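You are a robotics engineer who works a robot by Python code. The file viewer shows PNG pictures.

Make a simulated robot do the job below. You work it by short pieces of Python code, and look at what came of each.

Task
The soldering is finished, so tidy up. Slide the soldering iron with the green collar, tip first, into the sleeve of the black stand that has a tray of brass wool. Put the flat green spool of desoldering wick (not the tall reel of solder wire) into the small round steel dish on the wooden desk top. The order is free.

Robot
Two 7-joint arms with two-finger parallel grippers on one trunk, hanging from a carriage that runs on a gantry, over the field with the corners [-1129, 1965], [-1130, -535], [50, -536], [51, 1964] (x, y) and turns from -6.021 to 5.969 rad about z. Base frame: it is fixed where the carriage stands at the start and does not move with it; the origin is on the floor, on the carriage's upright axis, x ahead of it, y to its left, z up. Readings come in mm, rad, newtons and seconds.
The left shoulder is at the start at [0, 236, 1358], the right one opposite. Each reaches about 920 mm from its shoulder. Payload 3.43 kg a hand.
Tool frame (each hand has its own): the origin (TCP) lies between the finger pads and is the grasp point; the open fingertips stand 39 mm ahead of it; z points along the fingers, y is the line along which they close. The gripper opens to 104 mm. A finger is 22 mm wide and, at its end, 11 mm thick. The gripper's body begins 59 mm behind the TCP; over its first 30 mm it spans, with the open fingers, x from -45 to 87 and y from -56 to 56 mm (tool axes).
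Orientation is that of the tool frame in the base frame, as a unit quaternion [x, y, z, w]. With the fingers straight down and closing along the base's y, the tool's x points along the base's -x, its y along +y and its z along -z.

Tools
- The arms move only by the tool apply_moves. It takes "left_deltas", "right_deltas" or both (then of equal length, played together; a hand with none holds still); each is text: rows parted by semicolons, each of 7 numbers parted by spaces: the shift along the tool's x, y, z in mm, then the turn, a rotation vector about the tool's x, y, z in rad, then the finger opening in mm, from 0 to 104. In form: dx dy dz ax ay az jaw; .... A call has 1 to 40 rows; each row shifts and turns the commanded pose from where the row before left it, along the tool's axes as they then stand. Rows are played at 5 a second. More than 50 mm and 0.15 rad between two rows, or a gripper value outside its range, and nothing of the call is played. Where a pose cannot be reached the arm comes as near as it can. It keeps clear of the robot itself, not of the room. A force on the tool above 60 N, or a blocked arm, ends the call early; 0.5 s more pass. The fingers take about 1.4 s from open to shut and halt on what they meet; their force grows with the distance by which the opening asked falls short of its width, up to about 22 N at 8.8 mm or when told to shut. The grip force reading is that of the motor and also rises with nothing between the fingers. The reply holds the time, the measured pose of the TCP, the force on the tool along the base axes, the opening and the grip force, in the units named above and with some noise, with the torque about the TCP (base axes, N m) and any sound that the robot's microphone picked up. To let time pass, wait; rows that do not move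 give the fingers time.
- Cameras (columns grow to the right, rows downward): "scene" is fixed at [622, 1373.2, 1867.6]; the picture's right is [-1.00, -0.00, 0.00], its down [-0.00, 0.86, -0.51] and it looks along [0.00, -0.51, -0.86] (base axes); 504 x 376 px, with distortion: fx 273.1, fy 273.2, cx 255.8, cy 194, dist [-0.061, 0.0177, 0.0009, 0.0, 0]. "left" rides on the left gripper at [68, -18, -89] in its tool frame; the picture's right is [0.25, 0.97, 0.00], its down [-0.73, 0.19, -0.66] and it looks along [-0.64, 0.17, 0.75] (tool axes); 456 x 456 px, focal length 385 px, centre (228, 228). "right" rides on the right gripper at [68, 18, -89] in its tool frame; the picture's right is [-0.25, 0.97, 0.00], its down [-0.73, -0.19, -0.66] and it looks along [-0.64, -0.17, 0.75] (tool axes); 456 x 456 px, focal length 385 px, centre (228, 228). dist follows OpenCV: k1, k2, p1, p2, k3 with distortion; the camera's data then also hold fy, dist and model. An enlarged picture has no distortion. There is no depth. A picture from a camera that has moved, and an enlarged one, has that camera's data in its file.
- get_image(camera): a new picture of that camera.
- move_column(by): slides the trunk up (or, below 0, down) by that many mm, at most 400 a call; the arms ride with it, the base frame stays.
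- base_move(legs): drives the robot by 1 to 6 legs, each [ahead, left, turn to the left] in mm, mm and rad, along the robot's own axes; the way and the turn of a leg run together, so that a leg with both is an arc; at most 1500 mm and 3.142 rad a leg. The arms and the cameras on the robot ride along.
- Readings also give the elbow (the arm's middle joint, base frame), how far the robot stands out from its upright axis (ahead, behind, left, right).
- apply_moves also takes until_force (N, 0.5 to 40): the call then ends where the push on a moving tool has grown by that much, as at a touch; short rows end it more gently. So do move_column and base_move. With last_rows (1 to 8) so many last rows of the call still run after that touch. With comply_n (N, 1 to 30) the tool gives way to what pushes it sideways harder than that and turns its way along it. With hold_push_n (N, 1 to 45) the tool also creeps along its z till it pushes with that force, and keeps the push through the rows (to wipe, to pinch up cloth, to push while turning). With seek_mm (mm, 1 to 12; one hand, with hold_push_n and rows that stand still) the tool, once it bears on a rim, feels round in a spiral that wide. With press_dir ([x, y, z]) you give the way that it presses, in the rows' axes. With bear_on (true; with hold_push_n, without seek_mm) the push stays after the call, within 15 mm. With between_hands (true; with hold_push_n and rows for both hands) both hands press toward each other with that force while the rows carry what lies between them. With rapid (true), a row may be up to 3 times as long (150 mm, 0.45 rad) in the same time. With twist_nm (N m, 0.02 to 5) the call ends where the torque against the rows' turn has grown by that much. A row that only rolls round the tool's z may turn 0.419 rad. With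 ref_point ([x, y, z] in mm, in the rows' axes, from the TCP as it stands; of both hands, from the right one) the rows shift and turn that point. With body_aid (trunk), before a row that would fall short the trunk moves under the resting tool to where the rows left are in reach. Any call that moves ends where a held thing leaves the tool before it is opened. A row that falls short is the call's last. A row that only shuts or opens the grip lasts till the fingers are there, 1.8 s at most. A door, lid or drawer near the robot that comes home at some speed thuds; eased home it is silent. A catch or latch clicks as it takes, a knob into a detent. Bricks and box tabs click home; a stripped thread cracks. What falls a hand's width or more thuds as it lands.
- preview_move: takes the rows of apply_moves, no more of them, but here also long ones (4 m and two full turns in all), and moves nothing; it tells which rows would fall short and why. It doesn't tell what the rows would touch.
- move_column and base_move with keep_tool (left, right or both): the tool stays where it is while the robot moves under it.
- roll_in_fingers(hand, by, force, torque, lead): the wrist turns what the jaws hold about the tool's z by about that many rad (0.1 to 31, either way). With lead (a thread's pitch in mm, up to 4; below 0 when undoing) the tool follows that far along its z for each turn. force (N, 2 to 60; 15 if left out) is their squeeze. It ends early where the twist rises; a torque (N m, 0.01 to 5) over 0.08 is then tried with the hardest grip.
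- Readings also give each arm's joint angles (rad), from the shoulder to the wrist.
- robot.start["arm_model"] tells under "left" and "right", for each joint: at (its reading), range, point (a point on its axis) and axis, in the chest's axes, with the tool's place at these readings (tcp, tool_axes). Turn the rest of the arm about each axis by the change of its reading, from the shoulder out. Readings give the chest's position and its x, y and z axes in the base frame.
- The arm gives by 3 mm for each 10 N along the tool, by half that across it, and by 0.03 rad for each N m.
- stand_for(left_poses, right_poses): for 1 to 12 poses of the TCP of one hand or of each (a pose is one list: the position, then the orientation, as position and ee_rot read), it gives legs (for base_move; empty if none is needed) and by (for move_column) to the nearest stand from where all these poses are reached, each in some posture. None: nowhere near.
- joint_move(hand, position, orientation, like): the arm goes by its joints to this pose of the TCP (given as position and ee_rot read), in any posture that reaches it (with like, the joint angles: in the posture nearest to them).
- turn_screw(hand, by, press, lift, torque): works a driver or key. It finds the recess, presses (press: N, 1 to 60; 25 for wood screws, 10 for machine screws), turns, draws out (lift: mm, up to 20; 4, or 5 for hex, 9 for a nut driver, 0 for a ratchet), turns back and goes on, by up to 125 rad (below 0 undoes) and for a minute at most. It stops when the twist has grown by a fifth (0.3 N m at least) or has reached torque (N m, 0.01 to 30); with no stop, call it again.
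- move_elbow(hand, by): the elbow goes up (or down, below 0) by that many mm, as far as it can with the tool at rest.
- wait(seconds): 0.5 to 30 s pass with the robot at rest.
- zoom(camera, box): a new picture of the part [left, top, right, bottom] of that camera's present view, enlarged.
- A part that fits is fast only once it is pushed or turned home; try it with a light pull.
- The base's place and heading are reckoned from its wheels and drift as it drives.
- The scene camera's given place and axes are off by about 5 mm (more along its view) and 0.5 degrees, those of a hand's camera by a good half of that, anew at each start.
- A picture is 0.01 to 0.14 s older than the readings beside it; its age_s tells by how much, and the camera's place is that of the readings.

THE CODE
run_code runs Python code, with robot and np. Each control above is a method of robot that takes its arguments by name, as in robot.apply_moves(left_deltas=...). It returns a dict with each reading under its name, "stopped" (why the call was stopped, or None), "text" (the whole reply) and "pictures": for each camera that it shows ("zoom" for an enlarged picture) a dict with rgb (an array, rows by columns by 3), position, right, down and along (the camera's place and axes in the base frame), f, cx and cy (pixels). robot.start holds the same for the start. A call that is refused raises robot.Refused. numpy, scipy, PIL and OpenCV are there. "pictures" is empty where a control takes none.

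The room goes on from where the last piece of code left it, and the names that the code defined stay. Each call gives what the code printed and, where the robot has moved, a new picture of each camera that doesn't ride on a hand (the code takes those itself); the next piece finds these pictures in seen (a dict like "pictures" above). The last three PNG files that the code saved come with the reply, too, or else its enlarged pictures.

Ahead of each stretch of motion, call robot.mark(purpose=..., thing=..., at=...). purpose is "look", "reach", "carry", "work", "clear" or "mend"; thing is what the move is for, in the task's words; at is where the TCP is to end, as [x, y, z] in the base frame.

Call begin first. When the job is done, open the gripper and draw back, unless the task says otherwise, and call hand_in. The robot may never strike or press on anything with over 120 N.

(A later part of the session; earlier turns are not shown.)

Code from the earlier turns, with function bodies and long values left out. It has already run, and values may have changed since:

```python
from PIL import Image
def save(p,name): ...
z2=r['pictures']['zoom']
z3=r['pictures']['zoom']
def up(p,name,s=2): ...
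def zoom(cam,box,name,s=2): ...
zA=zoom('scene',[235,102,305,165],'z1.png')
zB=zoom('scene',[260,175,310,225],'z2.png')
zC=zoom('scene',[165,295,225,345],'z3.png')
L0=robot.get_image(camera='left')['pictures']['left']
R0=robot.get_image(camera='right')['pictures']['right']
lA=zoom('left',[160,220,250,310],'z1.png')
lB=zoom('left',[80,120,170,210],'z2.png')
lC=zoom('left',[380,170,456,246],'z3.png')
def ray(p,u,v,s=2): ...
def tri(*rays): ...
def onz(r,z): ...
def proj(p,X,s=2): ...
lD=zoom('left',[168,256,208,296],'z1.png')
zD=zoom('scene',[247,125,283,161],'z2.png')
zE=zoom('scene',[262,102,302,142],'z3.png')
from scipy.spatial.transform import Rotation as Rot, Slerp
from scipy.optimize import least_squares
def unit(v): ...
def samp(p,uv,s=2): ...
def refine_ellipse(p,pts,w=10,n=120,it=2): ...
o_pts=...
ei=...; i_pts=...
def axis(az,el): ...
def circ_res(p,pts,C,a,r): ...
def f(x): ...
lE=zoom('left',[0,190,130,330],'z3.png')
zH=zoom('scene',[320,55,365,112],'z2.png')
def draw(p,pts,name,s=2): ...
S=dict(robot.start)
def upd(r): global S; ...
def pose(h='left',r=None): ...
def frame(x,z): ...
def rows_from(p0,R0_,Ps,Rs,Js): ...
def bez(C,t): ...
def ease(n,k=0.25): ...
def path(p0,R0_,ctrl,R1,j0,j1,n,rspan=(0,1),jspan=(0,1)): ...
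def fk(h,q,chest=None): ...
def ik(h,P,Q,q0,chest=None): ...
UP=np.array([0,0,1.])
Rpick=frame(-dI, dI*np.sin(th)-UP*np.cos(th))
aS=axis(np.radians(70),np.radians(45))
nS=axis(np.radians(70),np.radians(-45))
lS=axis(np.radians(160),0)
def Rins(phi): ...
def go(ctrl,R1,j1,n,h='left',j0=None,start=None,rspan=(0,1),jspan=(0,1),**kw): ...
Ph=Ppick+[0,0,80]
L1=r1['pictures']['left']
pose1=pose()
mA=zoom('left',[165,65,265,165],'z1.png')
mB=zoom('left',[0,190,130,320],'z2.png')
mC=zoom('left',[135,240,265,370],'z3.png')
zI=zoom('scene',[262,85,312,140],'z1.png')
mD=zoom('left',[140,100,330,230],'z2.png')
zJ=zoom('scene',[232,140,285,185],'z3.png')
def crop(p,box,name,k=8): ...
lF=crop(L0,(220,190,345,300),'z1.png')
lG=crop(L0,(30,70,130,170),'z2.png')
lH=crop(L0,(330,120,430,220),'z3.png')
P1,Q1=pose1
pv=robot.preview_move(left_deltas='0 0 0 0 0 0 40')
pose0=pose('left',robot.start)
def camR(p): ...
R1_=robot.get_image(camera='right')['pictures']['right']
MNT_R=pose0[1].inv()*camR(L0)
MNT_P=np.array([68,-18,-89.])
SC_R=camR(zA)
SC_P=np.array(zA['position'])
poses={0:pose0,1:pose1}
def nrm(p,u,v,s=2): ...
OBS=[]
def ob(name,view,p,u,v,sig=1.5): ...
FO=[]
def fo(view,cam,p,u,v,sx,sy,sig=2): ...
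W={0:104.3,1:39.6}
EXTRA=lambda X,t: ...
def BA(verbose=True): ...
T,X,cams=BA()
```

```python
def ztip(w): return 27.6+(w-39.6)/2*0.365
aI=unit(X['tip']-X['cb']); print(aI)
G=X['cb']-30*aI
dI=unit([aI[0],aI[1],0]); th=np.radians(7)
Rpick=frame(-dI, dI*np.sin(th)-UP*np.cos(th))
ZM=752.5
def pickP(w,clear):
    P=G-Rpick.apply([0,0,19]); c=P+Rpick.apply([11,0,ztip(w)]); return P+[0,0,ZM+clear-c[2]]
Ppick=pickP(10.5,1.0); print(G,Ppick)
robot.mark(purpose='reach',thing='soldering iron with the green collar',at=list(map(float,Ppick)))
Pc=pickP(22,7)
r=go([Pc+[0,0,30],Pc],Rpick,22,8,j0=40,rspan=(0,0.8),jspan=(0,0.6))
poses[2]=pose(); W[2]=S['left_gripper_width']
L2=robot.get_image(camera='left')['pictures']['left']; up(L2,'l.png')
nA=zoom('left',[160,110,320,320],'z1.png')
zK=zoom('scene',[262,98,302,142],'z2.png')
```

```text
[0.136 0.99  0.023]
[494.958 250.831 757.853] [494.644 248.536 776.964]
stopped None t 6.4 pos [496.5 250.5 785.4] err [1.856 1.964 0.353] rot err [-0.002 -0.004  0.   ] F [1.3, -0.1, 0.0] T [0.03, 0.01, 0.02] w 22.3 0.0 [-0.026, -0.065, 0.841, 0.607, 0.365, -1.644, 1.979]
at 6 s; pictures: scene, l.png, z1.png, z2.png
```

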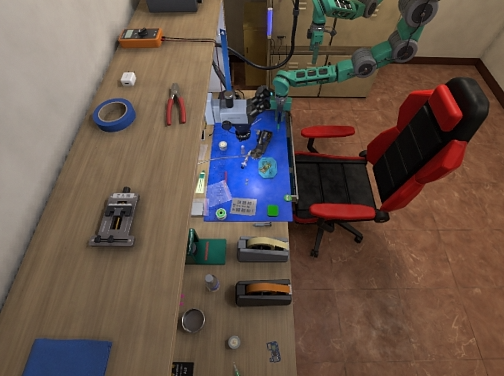

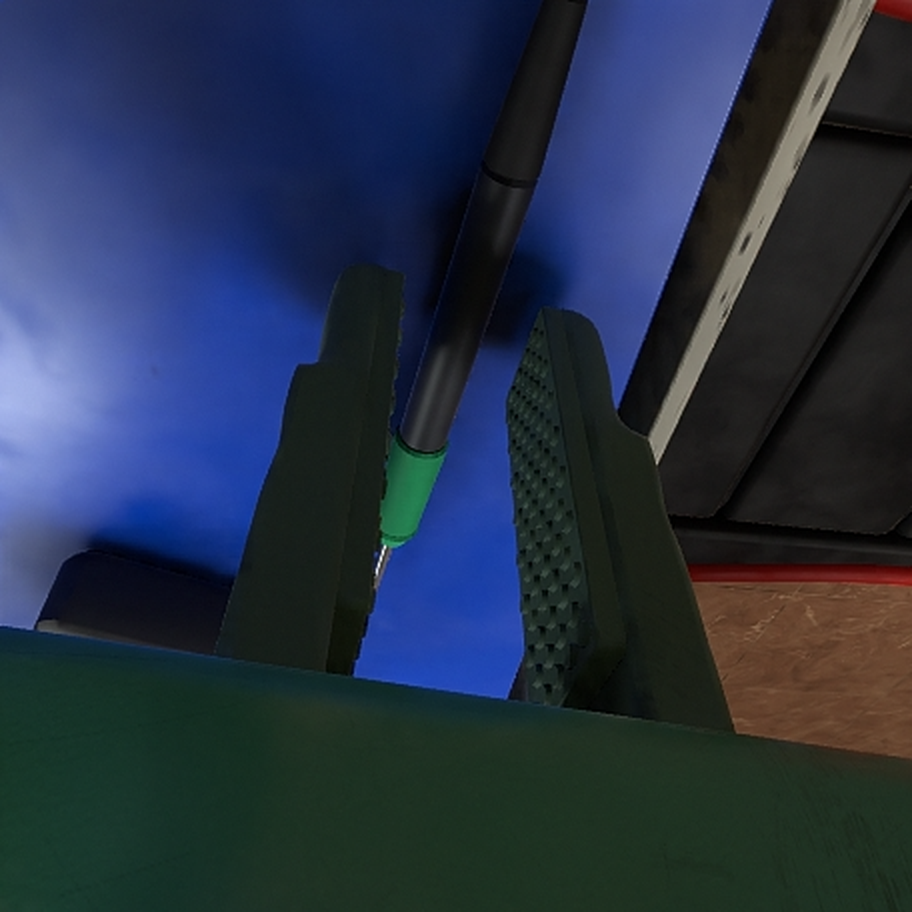

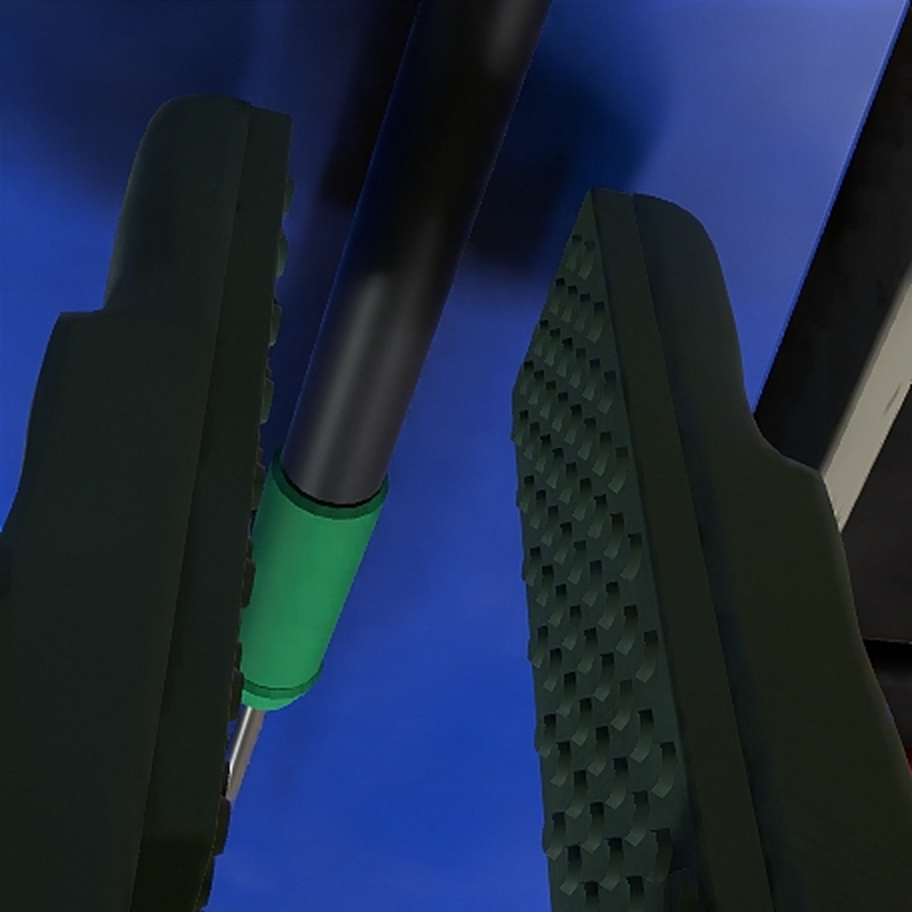

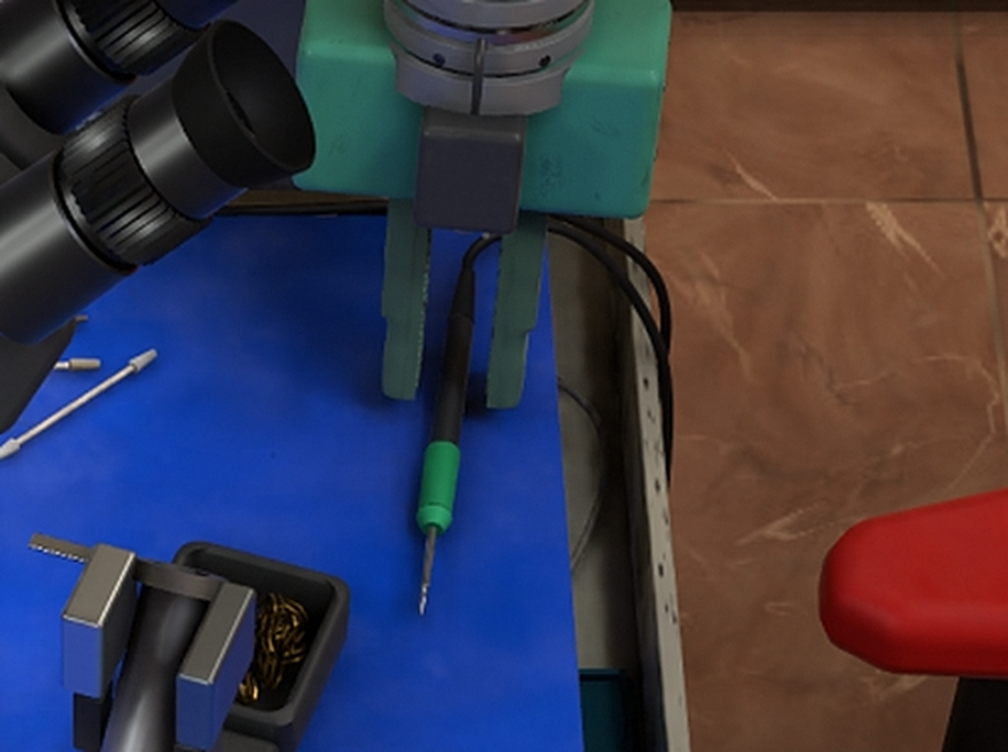

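```python
ob('cb',2,nA,331,472,3);ob('spot',2,L2,155,372,1.5)
fo(2,2,nA,292,114,1,-1);fo(2,2,nA,591,187,1,1);fo(2,2,nA,513,390,-1,1,4)
fo(2,'s',zK,416,401,-1,-1,3);fo(2,'s',zK,486,408,-1,1,3)
ob('hb',2,L2,510,172,2);ob('hb','s',zE,458,275,3)
T,X,cams=BA(False); print(T['z'],T['m'],T['pe'],[(k,X[k]) for k in ('hb','cb','flare','tip','spot')])
```

```text
{0: np.float64(39.66107948164253), 1: np.float64(27.853837681107606), 2: np.float64(24.86182819435082)} [ 3.684 -0.777 -3.052  4.894  5.405  1.144] {0: array([-0.039, -0.032,  0.261, -0.897, -0.352,  0.008]), 1: array([ 1.062,  0.375, -0.081,  1.123,  0.503,  0.483]), 2: array([-0.811, -0.312, -0.139, -0.295,  0.241,  0.013])} [('hb', array([492.106, 221.315, 758.988])), ('cb', array([500.111, 281.036, 758.4  ])), ('flare', array([503.891, 310.539, 759.345])), ('tip', array([509.873, 353.561, 760.077])), ('spot', array([555.274, 276.277, 752.542]))]
at 6 s; pictures: none, as the robot has not moved
```

```python
print(poses[2][1].inv().apply(L2['position']-poses[2][0]))
def rel(steps,h='left',**kw):
    p,Q=pose(h)
    rows='; '.join('%.3f %.3f %.3f 0 0 0 %.1f'%(*Q.inv().apply(np.array(d,float)),j) for d,j in steps)
    r=upd(robot.apply_moves(**{h+'_deltas':rows},**kw))
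    print('stopped',r['stopped'],'t',r['t'],'pos',r[h+'_position'],'F',r[h+'_wrist_force'],'T',r[h+'_ft_torque'],'w',r[h+'_gripper_width'],r[h+'_grip_force'],[l for l in r['text'].split('\n') if 'sound' in l or 'heard' in l])
    return r
r=rel([((0,0,-3),15),((0,0,-2.5),15),((0,0,-1.7),15),((0,0,-0.8),15),((0,0,0),0),((0,0,0),0),((0,0,0),0)])
pose3=pose()
L3=robot.get_image(camera='left')['pictures']['left']; up(L3,'l.png')
zL=zoom('scene',[262,98,302,142],'z2.png')
```

```text
[ 68.501 -17.552 -87.238]
stopped None t 8.4 pos [496.1, 250.9, 776.5] F [0.1, -0.1, 0.6] T [-0.04, 0.02, 0.02] w 9.7 22.0 []
at 8 s; pictures: scene, l.png, z2.png
```

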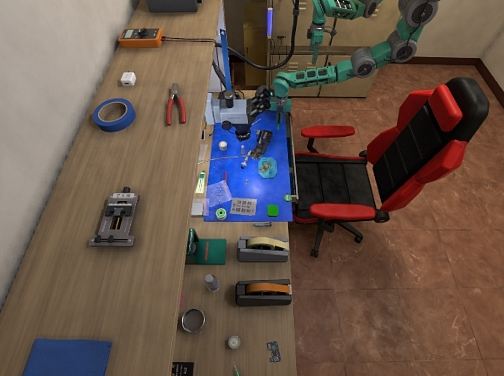

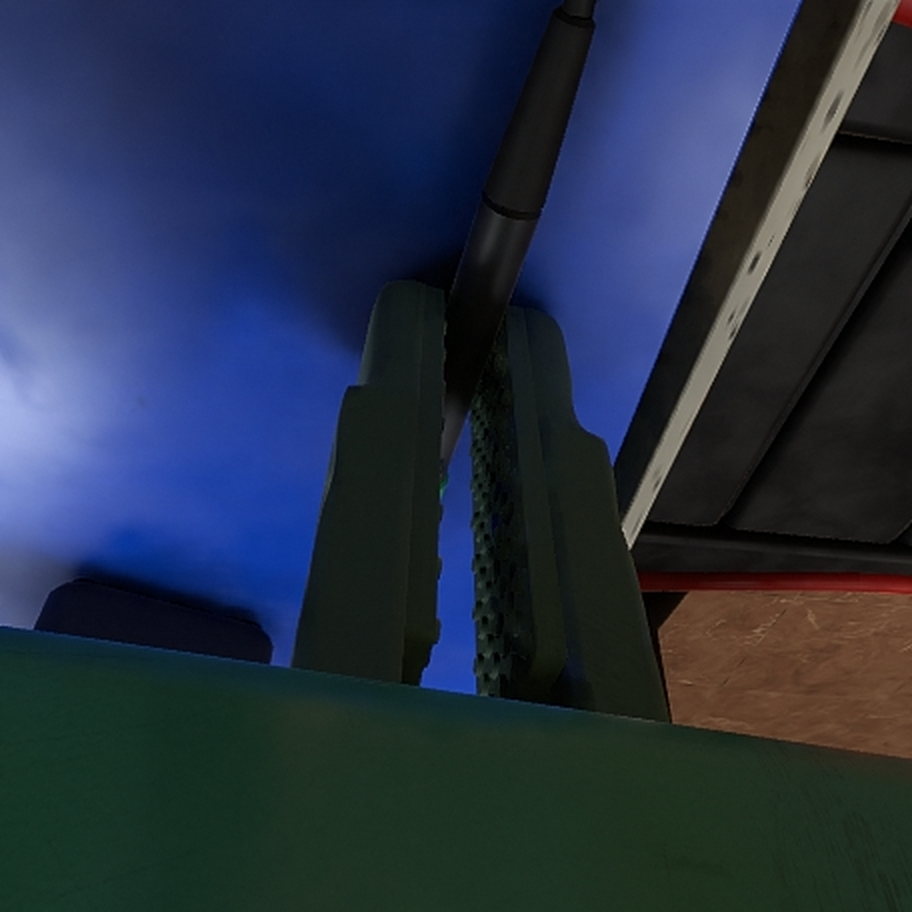

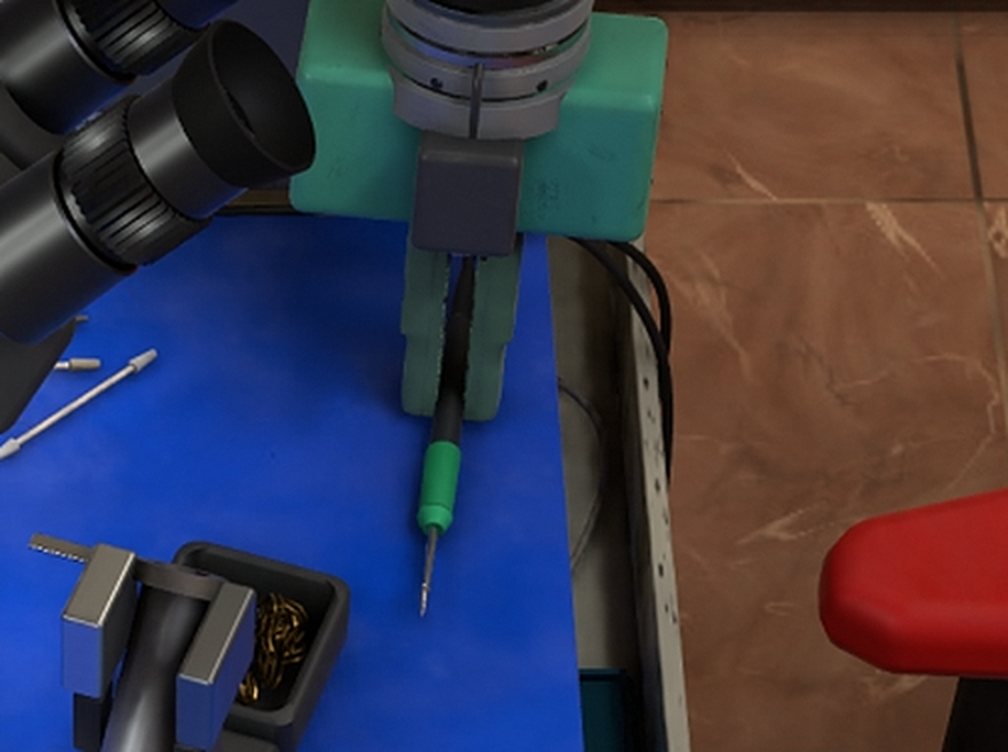

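```python
def fix(p,view):
    q=dict(p); c,Rm=cams[view]; q['position']=c; q['right'],q['down'],q['along']=Rm.T; return q
def handcam(p,ps):
    P,Q=ps; q=dict(p); q['position']=P+Q.apply(MNT_P+T['m'][:3]); q['right'],q['down'],q['along']=(Q*Rot.from_rotvec(T['m'][3:]/1000)*MNT_R).as_matrix().T; return q
lDf=fix(lD,0); zDf=fix(zD,'s')
M0,res=tri(ray(lDf,*ei[0]),ray(zDf,459,130)); print(M0,res)
D0=np.linalg.norm(M0-lDf['position'])
def f(x):
    C=x[:3];a=axis(x[3],x[4])
    return np.r_[circ_res(lDf,o_pts,C,a,x[5]),circ_res(lDf,i_pts,C,a,x[6]),np.linalg.norm(C-lDf['position'])-D0]
s=least_squares(f,np.r_[M0,1.2,0.7,13,8.5]); print(s.x[:3],np.degrees(s.x[3:5]),s.x[5:])
M=s.x[:3]
ring=lambda C,r:[C+r*(np.cos(t)*nS+np.sin(t)*lS) for t in np.linspace(0,6.28,13)]
draw(zDf,ring(M,s.x[5])+[M+aS*k for k in range(0,71,10)],'z1.png')
P3,Q3=pose3; P3t=P3+T['pe'][2][:3]
tip_t=Q3.inv().apply(X['tip']-P3t); cb_t=Q3.inv().apply(X['cb']-P3t); print(tip_t,cb_t,Q3.inv().apply(X['hb']-P3t))
tip_t[1]=0;cb_t[1]=0; ax_t=unit(tip_t-cb_t); th=np.arctan2(ax_t[2],-ax_t[0]); print(np.degrees(th))
Ri=Rins(np.radians(48))
Pa=M-15*aS-Ri.apply(tip_t)
ctrl=[P3+[0,0,120],Pa-aS*60+[-10,0,0],Pa]
Ps,Rs,Js=path(P3,Q3,ctrl,Ri,0,0,18,rspan=(0.12,0.92))
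q=np.array(S['left_joint angles'])
for P,Q in zip(Ps,Rs):
    q,e=ik('left',P,Q,q); print(P,'tip',P+Q.apply(tip_t),'wrist',fk('left',q)[2][5])
```

```text
[589.535 428.555 860.328] [0.4, 0.4]
[589.325 428.748 860.116] [70.006 45.561] [14.024  8.95 ]
[-101.087   -0.541   29.37 ] [-28.288  -0.704  21.732] [31.403 -0.866 13.488]
5.989943894937867
[496.11  250.923 780.239] tip [510.158 353.97  763.957] wrist [493.111 223.743 992.989]
[496.19  251.117 787.912] tip [510.238 354.164 771.63 ] wrist [ 493.192  223.936 1000.662]
[496.468 251.779 799.501] tip [510.516 354.826 783.219] wrist [ 493.47   224.598 1012.25 ]
[497.131 253.355 814.953] tip [511.072 355.813 795.231] wrist [ 489.246  233.963 1028.429]
[498.294 256.099 832.41 ] tip [512.296 356.824 805.217] wrist [ 479.5    253.78  1046.072]
[499.898 259.847 849.645] tip [514.365 358.246 815.157] wrist [ 470.041  274.413 1061.557]
[501.951 264.601 866.581] tip [517.283 360.104 825.044] wrist [ 460.984  295.708 1074.821]
[504.475 270.38  883.13 ] tip [521.064 362.442 834.854] wrist [ 452.45   317.53  1085.813]
[507.5   277.223 899.181] tip [525.727 365.332 844.539] wrist [ 444.574  339.769 1094.471]
[511.08  285.199 914.58 ] tip [531.309 368.88  854.004] wrist [ 437.51   362.352 1100.711]
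[515.292 294.424 929.093] tip [537.871 373.242 863.07 ] wrist [ 431.435  385.259 1104.385]
[520.264 305.076 942.325] tip [545.517 378.643 871.393] wrist [ 426.572  408.541 1105.196]
[526.187 317.412 953.53 ] tip [554.413 385.387 878.272] wrist [ 423.202  432.338 1102.515]
[533.296 331.652 961.152] tip [564.768 393.747 882.191] wrist [ 421.647  456.762 1094.913]
[540.454 345.26  962.577] tip [574.977 401.998 880.906] wrist [ 421.783  478.184 1081.986]
[545.849 354.929 959.268] tip [580.915 410.727 877.182] wrist [ 426.024  489.091 1076.113]
[549.14  360.531 955.205] tip [584.207 416.329 873.119] wrist [ 429.315  494.694 1072.05 ]
[550.63  362.983 952.808] tip [585.697 418.781 870.723] wrist [ 430.805  497.146 1069.653]
at 8 s; pictures: z1.png
```

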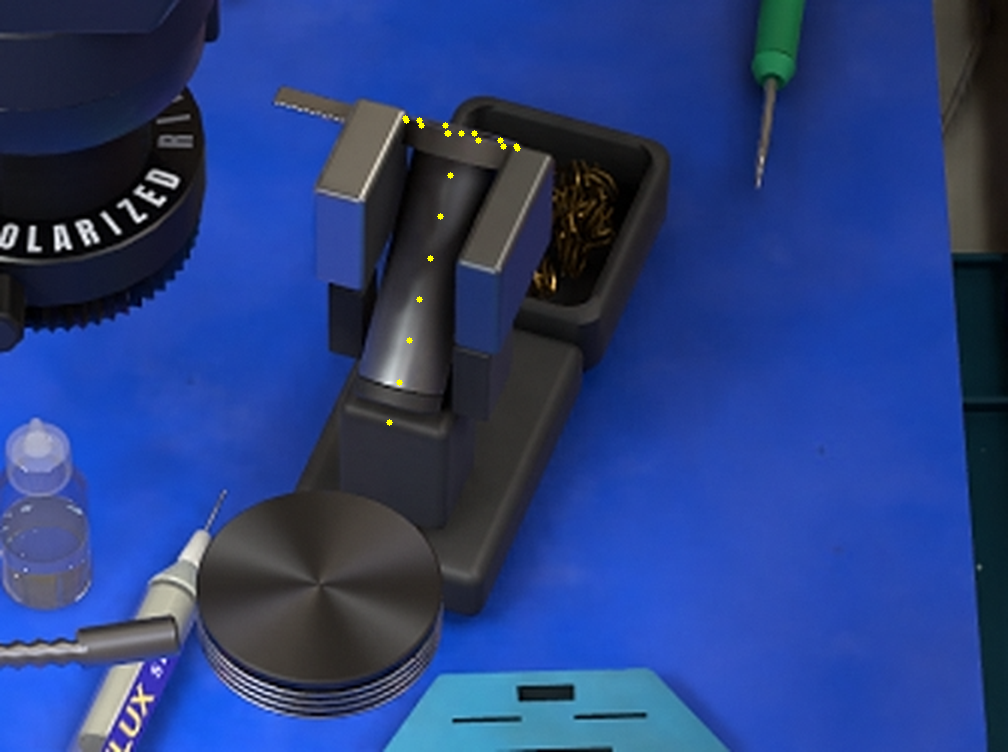

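```python
Pend=M+55*aS-Ri.apply(tip_t)
robot.mark(purpose='carry',thing='soldering iron with the green collar',at=list(map(float,Pend)))
r=go(ctrl,Ri,0,18,rspan=(0.12,0.92))
pose4=pose()
L4=robot.get_image(camera='left')['pictures']['left']; up(L4,'l.png')
zM=zoom('scene',[245,100,305,160],'z2.png')
P,Q=pose4
draw(fix(zM,'s'),[P+Q.apply(tip_t),P+Q.apply(cb_t),M],'z2.png')
```

```text
stopped None t 12.5 pos [550.2 360.7 952.8] err [-0.43  -2.283 -0.008] rot err [-0.     0.001  0.003] F [-0.5, -0.7, -0.4] T [0.03, -0.01, 0.0] w 9.7 22.2 [0.543, -0.119, 0.977, 0.682, 1.501, -1.677, 1.475]
at 12 s; pictures: scene, l.png, z2.png
```

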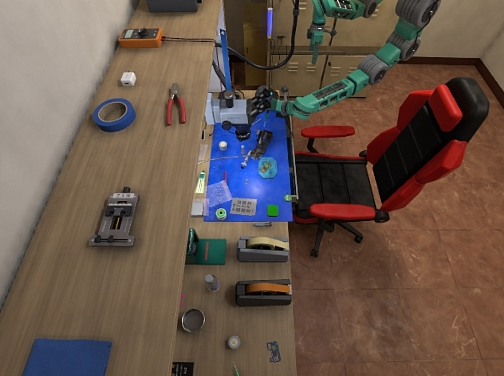

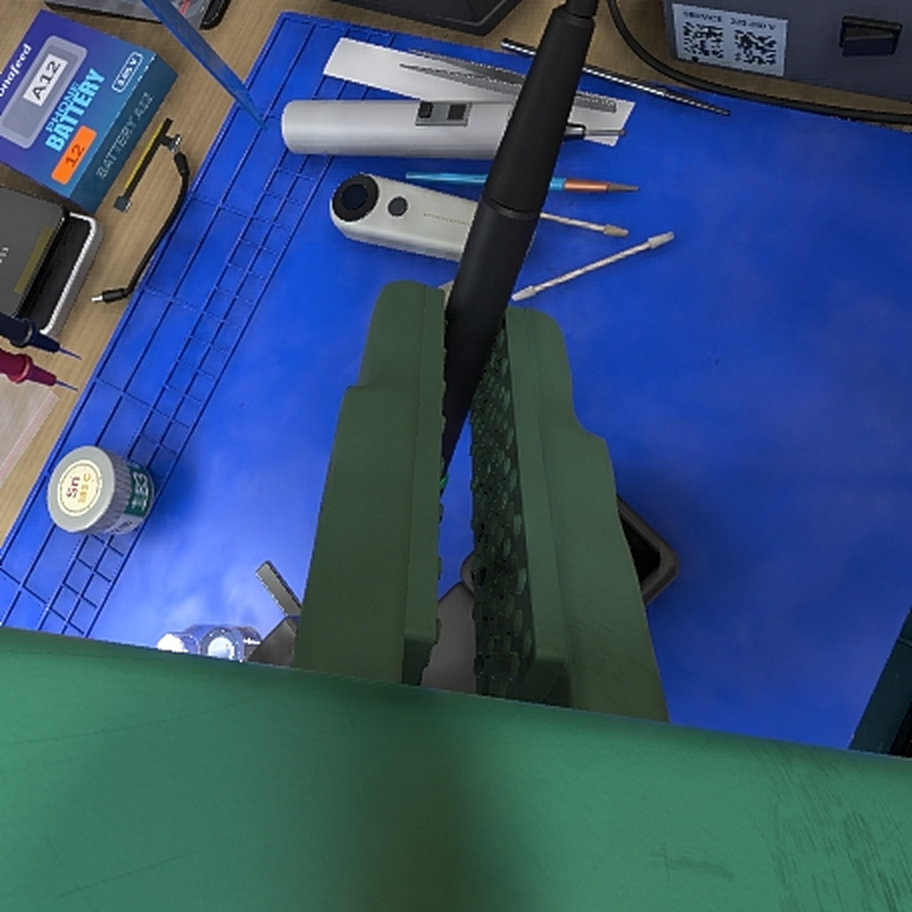

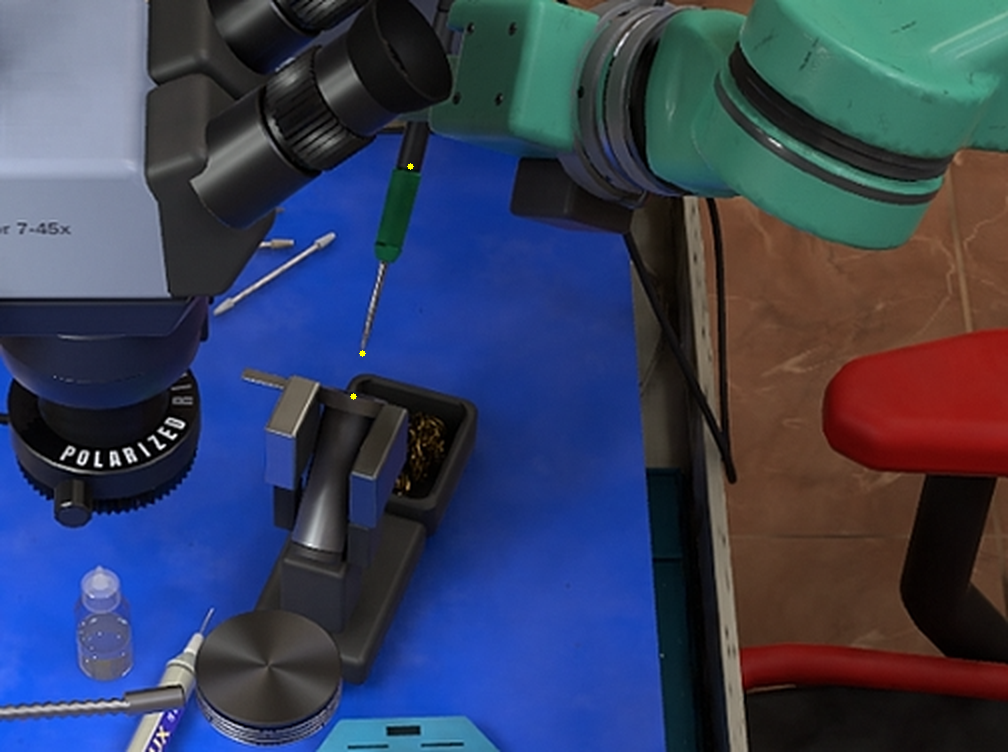

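```python
oA=zoom('left',[70,255,170,355],'z1.png')
zN=zoom('scene',[250,112,290,152],'z2.png')
oB=zoom('left',[240,100,380,240],'z3.png')
h4=handcam(L4,pose4)
print(proj(h4,np.array([X['spot'],X['bottle'],X['tab1'],M,X['ck3']])))
print(pose4[1].inv().apply(L4['position']-pose4[0]))
```

```text
[[713.681 364.02 ]
 [149.962 656.048]
 [304.397 624.1  ]
 [349.    680.431]
 [304.343 652.557]]
[ 67.838 -18.145 -87.805]
at 12 s; pictures: z1.png, z2.png, z3.png
```

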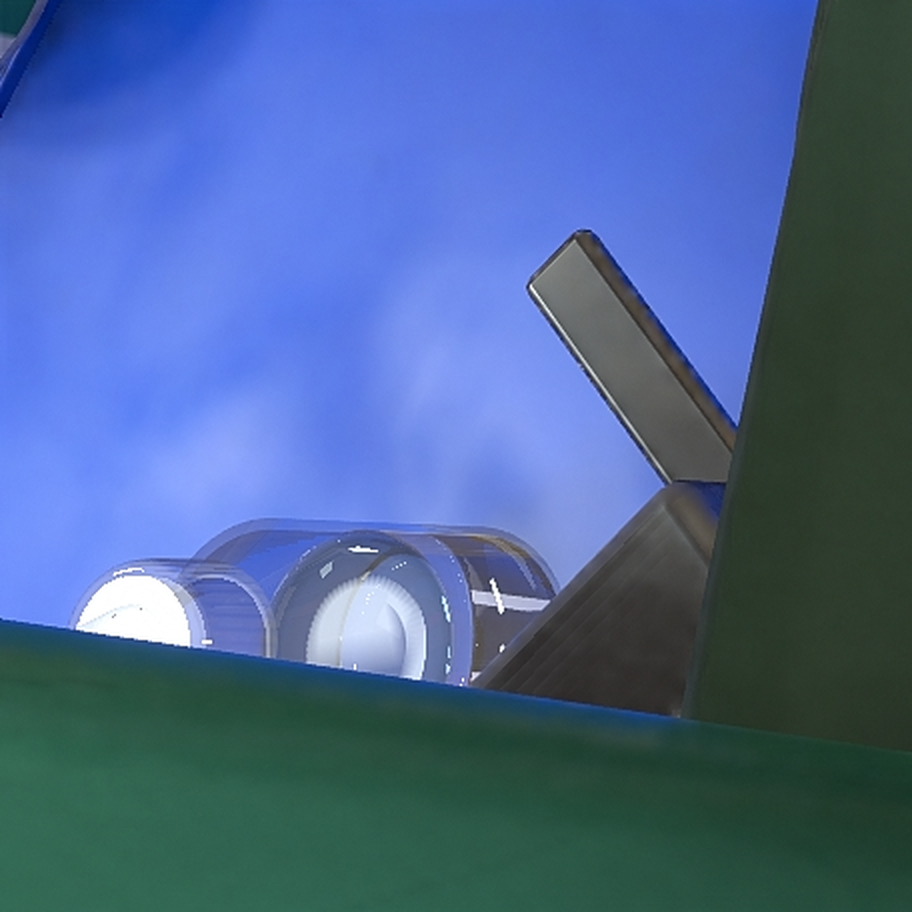

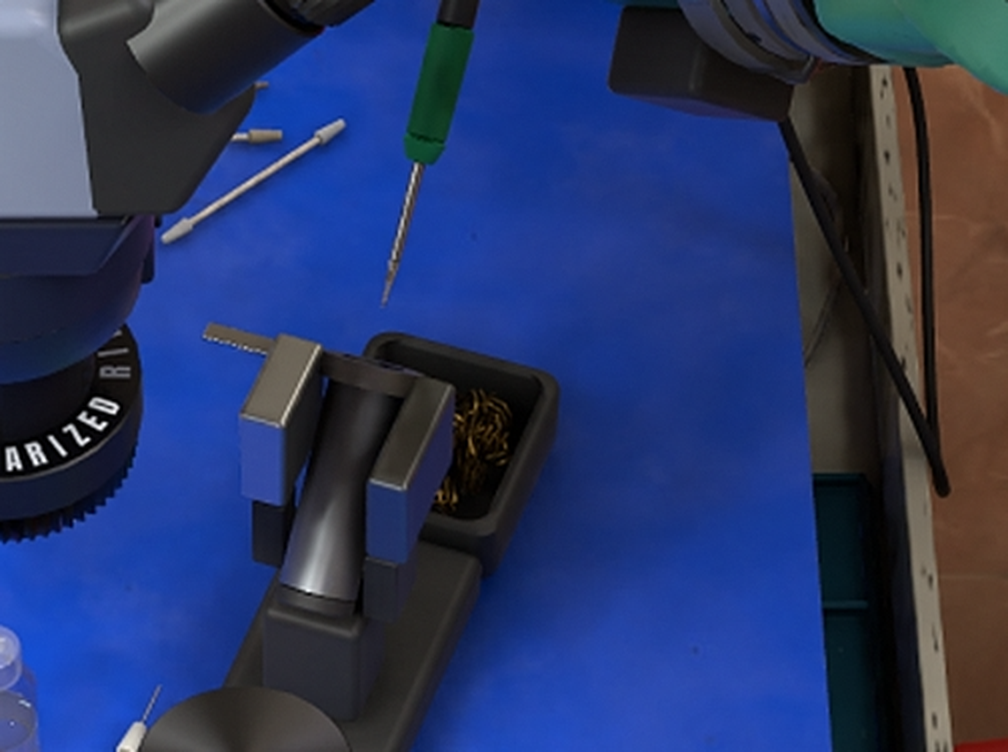

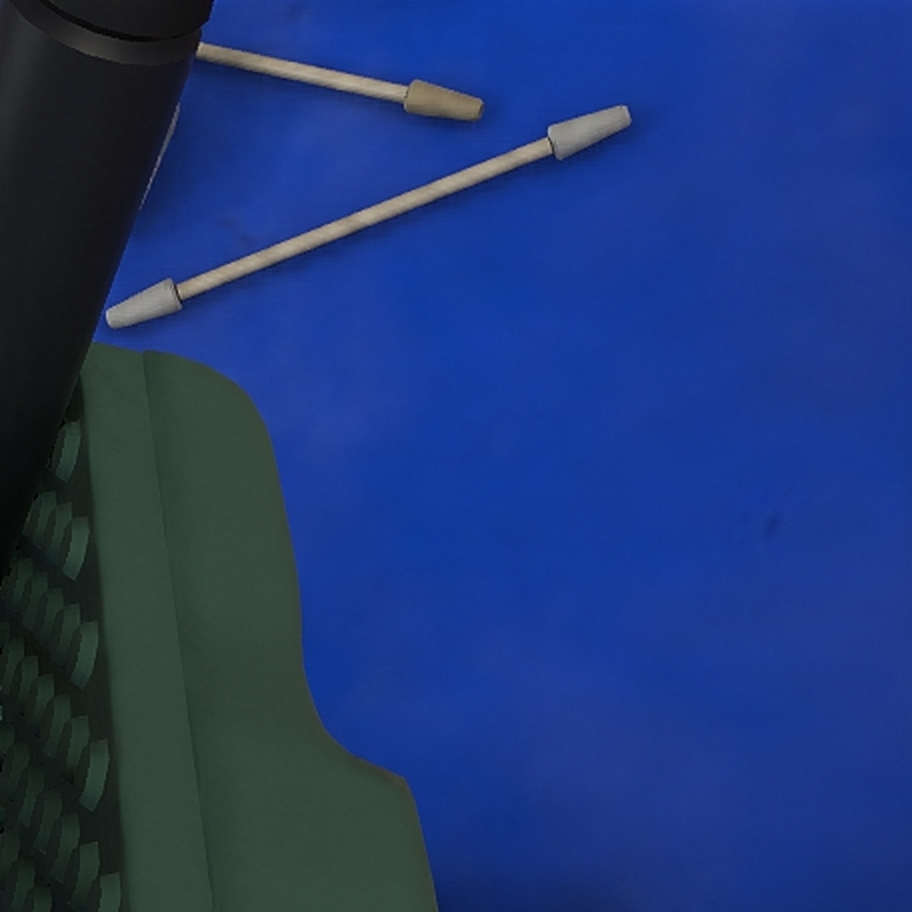

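```python
poses[4]=pose4; W[4]=9.7
ob('spot',4,oB,771,525,3)
ob('tab2',4,oA,578,235,3);ob('tab2',0,lA,101,777,3);ob('tab2',1,mB,12,826,3);ob('tab2','s',zN,212,324,3)
ob('tab3',4,oA,530,288,3);ob('tab3',0,lA,134,793,3)
ob('ck4',4,oA,668,495,5);ob('ck4',0,lA,196,731,4);ob('ck4','s',zN,281,337,3)
ob('sw1',4,oB,108,319,2);ob('sw1','s',zN,163,240,2);ob('sw1',0,lE,565,277,2)
ob('sw2',4,oB,481,110,2);ob('sw2','s',zN,281,135,2);ob('sw2',0,lE,363,122,2)
ob('pap1',4,L4,323,75,1);ob('pap1',0,lE,232,663)
ob('pap2',4,L4,341,38,1);ob('pap2',0,lE,142,650)
T,X,cams=BA(False); print(T['m'],T['pe'],[(k,X[k]) for k in ('cb','tip','spot','pap1','tab2')])
lDf=fix(lD,0); zDf=fix(zD,'s')
M0,res=tri(ray(lDf,*ei[0]),ray(zDf,460,131)); print(M0,res)
D0=np.linalg.norm(M0-lDf['position'])
s=least_squares(f,np.r_[M0,1.2,0.7,13,8.5]); print(s.x[:3],np.degrees(s.x[3:5]),s.x[5:]); M=s.x[:3]
P3t=P3+T['pe'][2][:3]; Q3t=Q3*Rot.from_rotvec(T['pe'][2][3:]/1000)
tip_t=Q3t.inv().apply(X['tip']-P3t); cb_t=Q3t.inv().apply(X['cb']-P3t); print(tip_t,cb_t)
P4t=pose4[0]+T['pe'][4][:3]; Q4t=pose4[1]*Rot.from_rotvec(T['pe'][4][3:]/1000)
B=np.array([aS,nS,lS])
for nm,v,uv in (('tip',tip_t,(384,306)),('cb',cb_t,(454,25))):
    w=P4t+Q4t.apply(v); o,d=ray(fix(zN,'s'),*uv); w2=o+d*((w-o)@d)
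    print(nm,B@(w-M),'scene',B@(w2-M))
```

```text
[ 3.603 -0.533 -3.945  5.945  6.374  2.786] {0: array([ 0.121, -0.094,  0.233, -1.401, -0.455,  0.16 ]), 1: array([ 0.689,  0.261, -0.179,  0.279,  0.102,  0.575]), 2: array([-1.222, -0.509, -0.199, -0.37 ,  0.334,  0.065]), 4: array([0.052, 0.318, 0.181, 1.362, 0.452, 0.539])} [('cb', array([499.702, 280.525, 759.274])), ('tip', array([509.57 , 352.99 , 760.873])), ('spot', array([554.822, 275.675, 753.389])), ('pap1', array([808.802, 196.806, 754.759])), ('tab2', array([630.973, 413.118, 861.157]))]
[589.143 427.956 861.016] [0.2, 0.2]
[589.037 428.036 860.908] [69.939 45.608] [14.012  8.942]
[-100.851   -0.7     28.441] [-28.105  -0.753  20.755]
tip [-15.782   0.016  -0.546] scene [-15.308   0.047  -0.591]
cb [-88.933  -0.036  -0.262] scene [-88.166  -0.006  -0.431]
at 12 s; pictures: none, as the robot has not moved
```

```python
steps=[(aS*5+lS*0.1*(i<5),0) for i in range(11)]+[(aS*3,0)]*2+[(aS*1.5,0)]*16
r=rel(steps,until_force=2.0)
print(r['text'])
pose5=pose(); print('tip',B@(pose5[0]+T['pe'][4][:3]+pose5[1].apply(tip_t)-M))
L5=robot.get_image(camera='left')['pictures']['left']; up(L5,'l.png')
zO=zoom('scene',[250,112,290,152],'z2.png')
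```

```text
stopped stopped in row 25 (left hand): the force on the tool changed by as much as was asked; the commanded pose now lies on the row's line, as far along as the tool got t 17.9 pos [568.2, 411.9, 899.8] F [-0.5, -0.5, 0.9] T [0.03, -0.02, -0.01] w 9.7 21.6 []
t: 17.9
left_position: [568.2, 411.9, 899.8]
left_ee_rot: [0.636, -0.606, 0.476, 0.039]
left_wrist_force: [-0.5, -0.5, 0.9]
left_ft_torque: [0.03, -0.02, -0.01]
left_gripper_width: 9.7
left_grip_force: 21.6
left_joint angles: [0.607, 0.204, 0.709, 0.457, 1.506, -1.627, 1.271]
left_elbow: [151.4, 339.9, 1128.5]
right_position: [327.0, 37.5, 1046.4]
right_ee_rot: [0.0, 1.0, 0.0, 0.0]
right_wrist_force: [0.5, -0.1, 0.4]
right_ft_torque: [-0.04, 0.0, 0.04]
right_gripper_width: 104.1
right_grip_force: 0.1
right_joint angles: [-0.696, -0.604, 1.562, 0.983, 1.004, -2.525, 1.7]
right_elbow: [46.6, -195.8, 1159.3]
left joints allow a turn about the tool's z of: [4.363, -1.745]
trunk travel left (down, up): [-369.0, 271.0]
robot x, y, heading: [-0.5, 2.3, -0.002]
stands out: [594.0, 160.0, 609.0, 381.0]
chest position: [-0.4, -0.4, 1355.9]
chest axes: [[1.0, 0.0, 0.0], [0.0, 1.0, 0.0], [0.0, 0.0, 1.0]]
stopped in row 25 (left hand): the force on the tool changed by as much as was asked; the commanded pose now lies on the row's line, as far along as the tool got
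tip [60.077  0.875  0.148]
at 18 s; pictures: scene, l.png, z2.png
```

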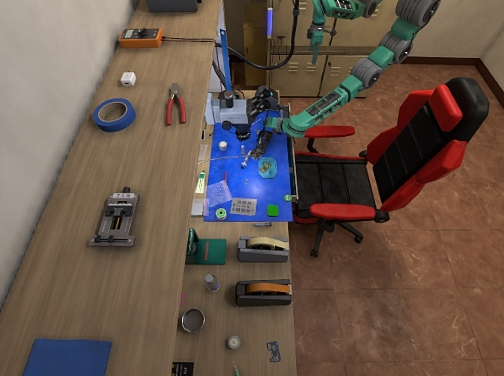

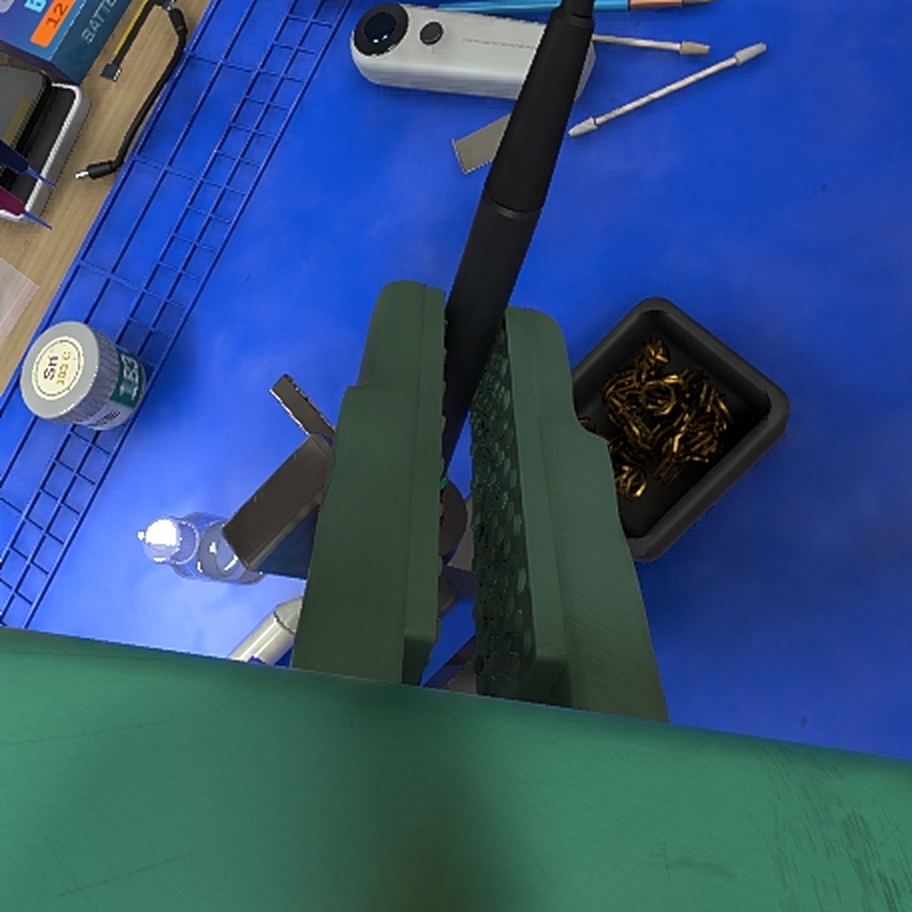

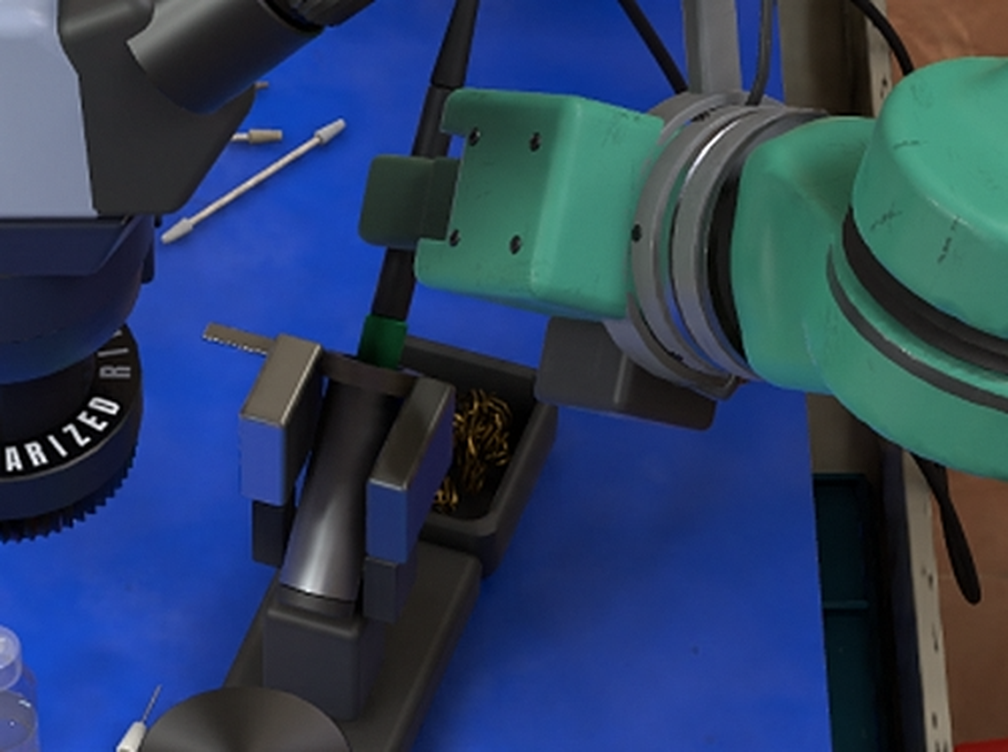

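```python
zCf=fix(zC,'s')
rim=[(311,385),(335,295),(400,226),(500,194),(590,226),(640,300),(650,365),(625,460),(560,530),(465,561),(380,535),(325,465)]
bot=[(368,400),(378,335),(410,280),(470,241),(530,233),(380,465),(420,520)]
def circfit(p,pts,z):
    Q=np.array([onz(ray(p,*uv),z) for uv in pts])[:,:2]
    s=least_squares(lambda x:np.linalg.norm(Q-x[:2],axis=1)-x[2],np.r_[Q.mean(0),30]); return s.x,np.std(s.fun)
print('bottom',circfit(zCf,bot,753))
for z in (770,775,780,785,790): print(z,circfit(zCf,rim,z))
print('spool',circfit(fix(zB,'s'),[(486,342),(500,308),(545,291),(590,308),(606,343),(590,378),(547,394),(503,377)],760.3), [X[k] for k in ('s1','s3','wick')])
z2f=fix(z2,'s')
for nm,uv,z in [('bottle base',(198,158),751),('bottle top',(186,137),850),('disp rear L',(248,203),751),('disp rear top',(252,175),810),('disp tape',(310,165),850),('tin',(244,291),775),('driver',(243,335),755)]:
    print(nm,onz(ray(z2f,*uv,1),z))
def Rtilt(az,tilt,camup):
    d=axis(np.radians(az),0); t=np.radians(tilt); return frame(d if camup else -d, d*np.sin(t)-UP*np.cos(t))
D=np.array([857,1274,757.])
for tilt in (10,15,20,25,30,35,40):
    for camup in (False,True):
        Q=Rtilt(0,tilt,camup); P=D-Q.apply([0,0,25])
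        r=robot.stand_for(left_poses=[list(map(float,np.r_[P,Q.as_quat()]))]); print(tilt,camup,r['text'])
```

```text
bottom (array([ 852.611, 1270.854,   35.997]), np.float64(0.5344403887918425))
770 (array([ 855.609, 1270.383,   42.657]), np.float64(0.447051524843787))
775 (array([ 854.52 , 1270.838,   42.462]), np.float64(0.4450041447283745))
780 (array([ 853.431, 1271.294,   42.267]), np.float64(0.44295676461295785))
785 (array([ 852.342, 1271.749,   42.071]), np.float64(0.44090938449754946))
790 (array([ 851.253, 1272.204,   41.876]), np.float64(0.43886200438210665))
spool (array([476.151, 747.015,  18.368]), np.float64(0.21966963301491402)) [array([481.302, 733.234, 760.282]), array([470.547, 759.755, 760.11 ]), array([475.624, 706.243, 753.365])]
bottle base [ 789.25  1146.694  751.   ]
bottle top [ 795.127 1135.05   850.   ]
disp rear L [ 702.462 1217.237  751.   ]
disp rear top [ 693.274 1184.333  810.   ]
disp tape [ 602.667 1176.924  850.   ]
tin [ 701.86  1343.015  775.   ]
driver [ 702.499 1399.361  755.   ]
10 False legs: [[47.2, 1125.1, 0.0], [0.0, 0.0, -1.047]]
by: -300.0
10 True legs: [[47.2, 1125.1, 0.0], [0.0, 0.0, -1.047]]
by: -300.0
15 False legs: [[47.2, 1050.1, 0.0], [0.0, 0.0, -1.047]]
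by: -300.0
15 True legs: [[47.2, 1050.1, 0.0], [0.0, 0.0, -1.047]]
by: -300.0
20 False legs: [[47.2, 975.1, 0.0], [0.0, 0.0, -1.047]]
by: -300.0
20 True legs: [[47.2, 975.1, 0.0], [0.0, 0.0, -1.047]]
by: -300.0
25 False legs: [[47.2, 975.1, 0.0], [0.0, 0.0, -1.047]]
by: -200.0
25 True legs: [[47.2, 975.1, 0.0], [0.0, 0.0, -1.047]]
by: -200.0
30 False legs: [[47.2, 900.1, 0.0], [0.0, 0.0, -1.047]]
by: -300.0
30 True legs: [[47.2, 900.1, 0.0], [0.0, 0.0, -1.047]]
by: -300.0
35 False legs: [[47.2, 975.1, 0.0], [0.0, 0.0, -0.524]]
by: -300.0
35 True legs: [[47.2, 975.1, 0.0], [0.0, 0.0, -0.524]]
by: -300.0
40 False legs: [[47.2, 975.1, 0.0], [0.0, 0.0, -0.524]]
by: -300.0
40 True legs: [[47.2, 975.1, 0.0], [0.0, 0.0, -0.524]]
by: -300.0
at 18 s; pictures: scene
```

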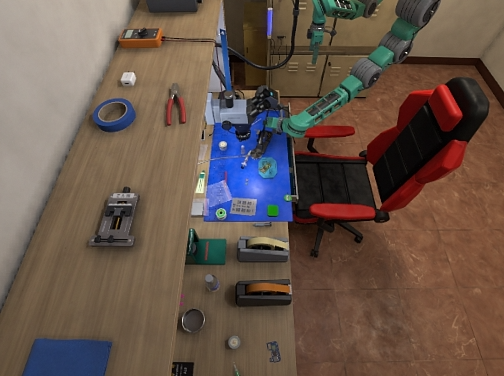

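```python
Xr,res=tri(ray(fix(lE,0),420,799),ray(fix(L4,4),264,126)); print('ruler tip',Xr,res)
z3f=fix(z3,'s')
for uv in [(162,98),(146,106)]:
    o,d=ray(z3f,*uv,1); print([o+d*(y-o[1])/d[1] for y in (Xr[1]-25,Xr[1],Xr[1]+25)])
zP=zoom('scene',[290,55,504,245],'z1.png')
zQ=zoom('scene',[340,0,504,125],'z2.png')
zR=zoom('scene',[130,220,310,376],'z3.png')
```

```text
ruler tip [748.792 267.894 828.913] [0.7, 0.7]
[array([ 756.591,  242.894, 1248.947]), array([ 753.514,  267.894, 1262.543]), array([ 750.436,  292.894, 1276.138])]
[array([ 781.404,  242.894, 1237.614]), array([ 777.775,  267.894, 1251.461]), array([ 774.147,  292.894, 1265.308])]
at 18 s; pictures: z1.png, z2.png, z3.png
```

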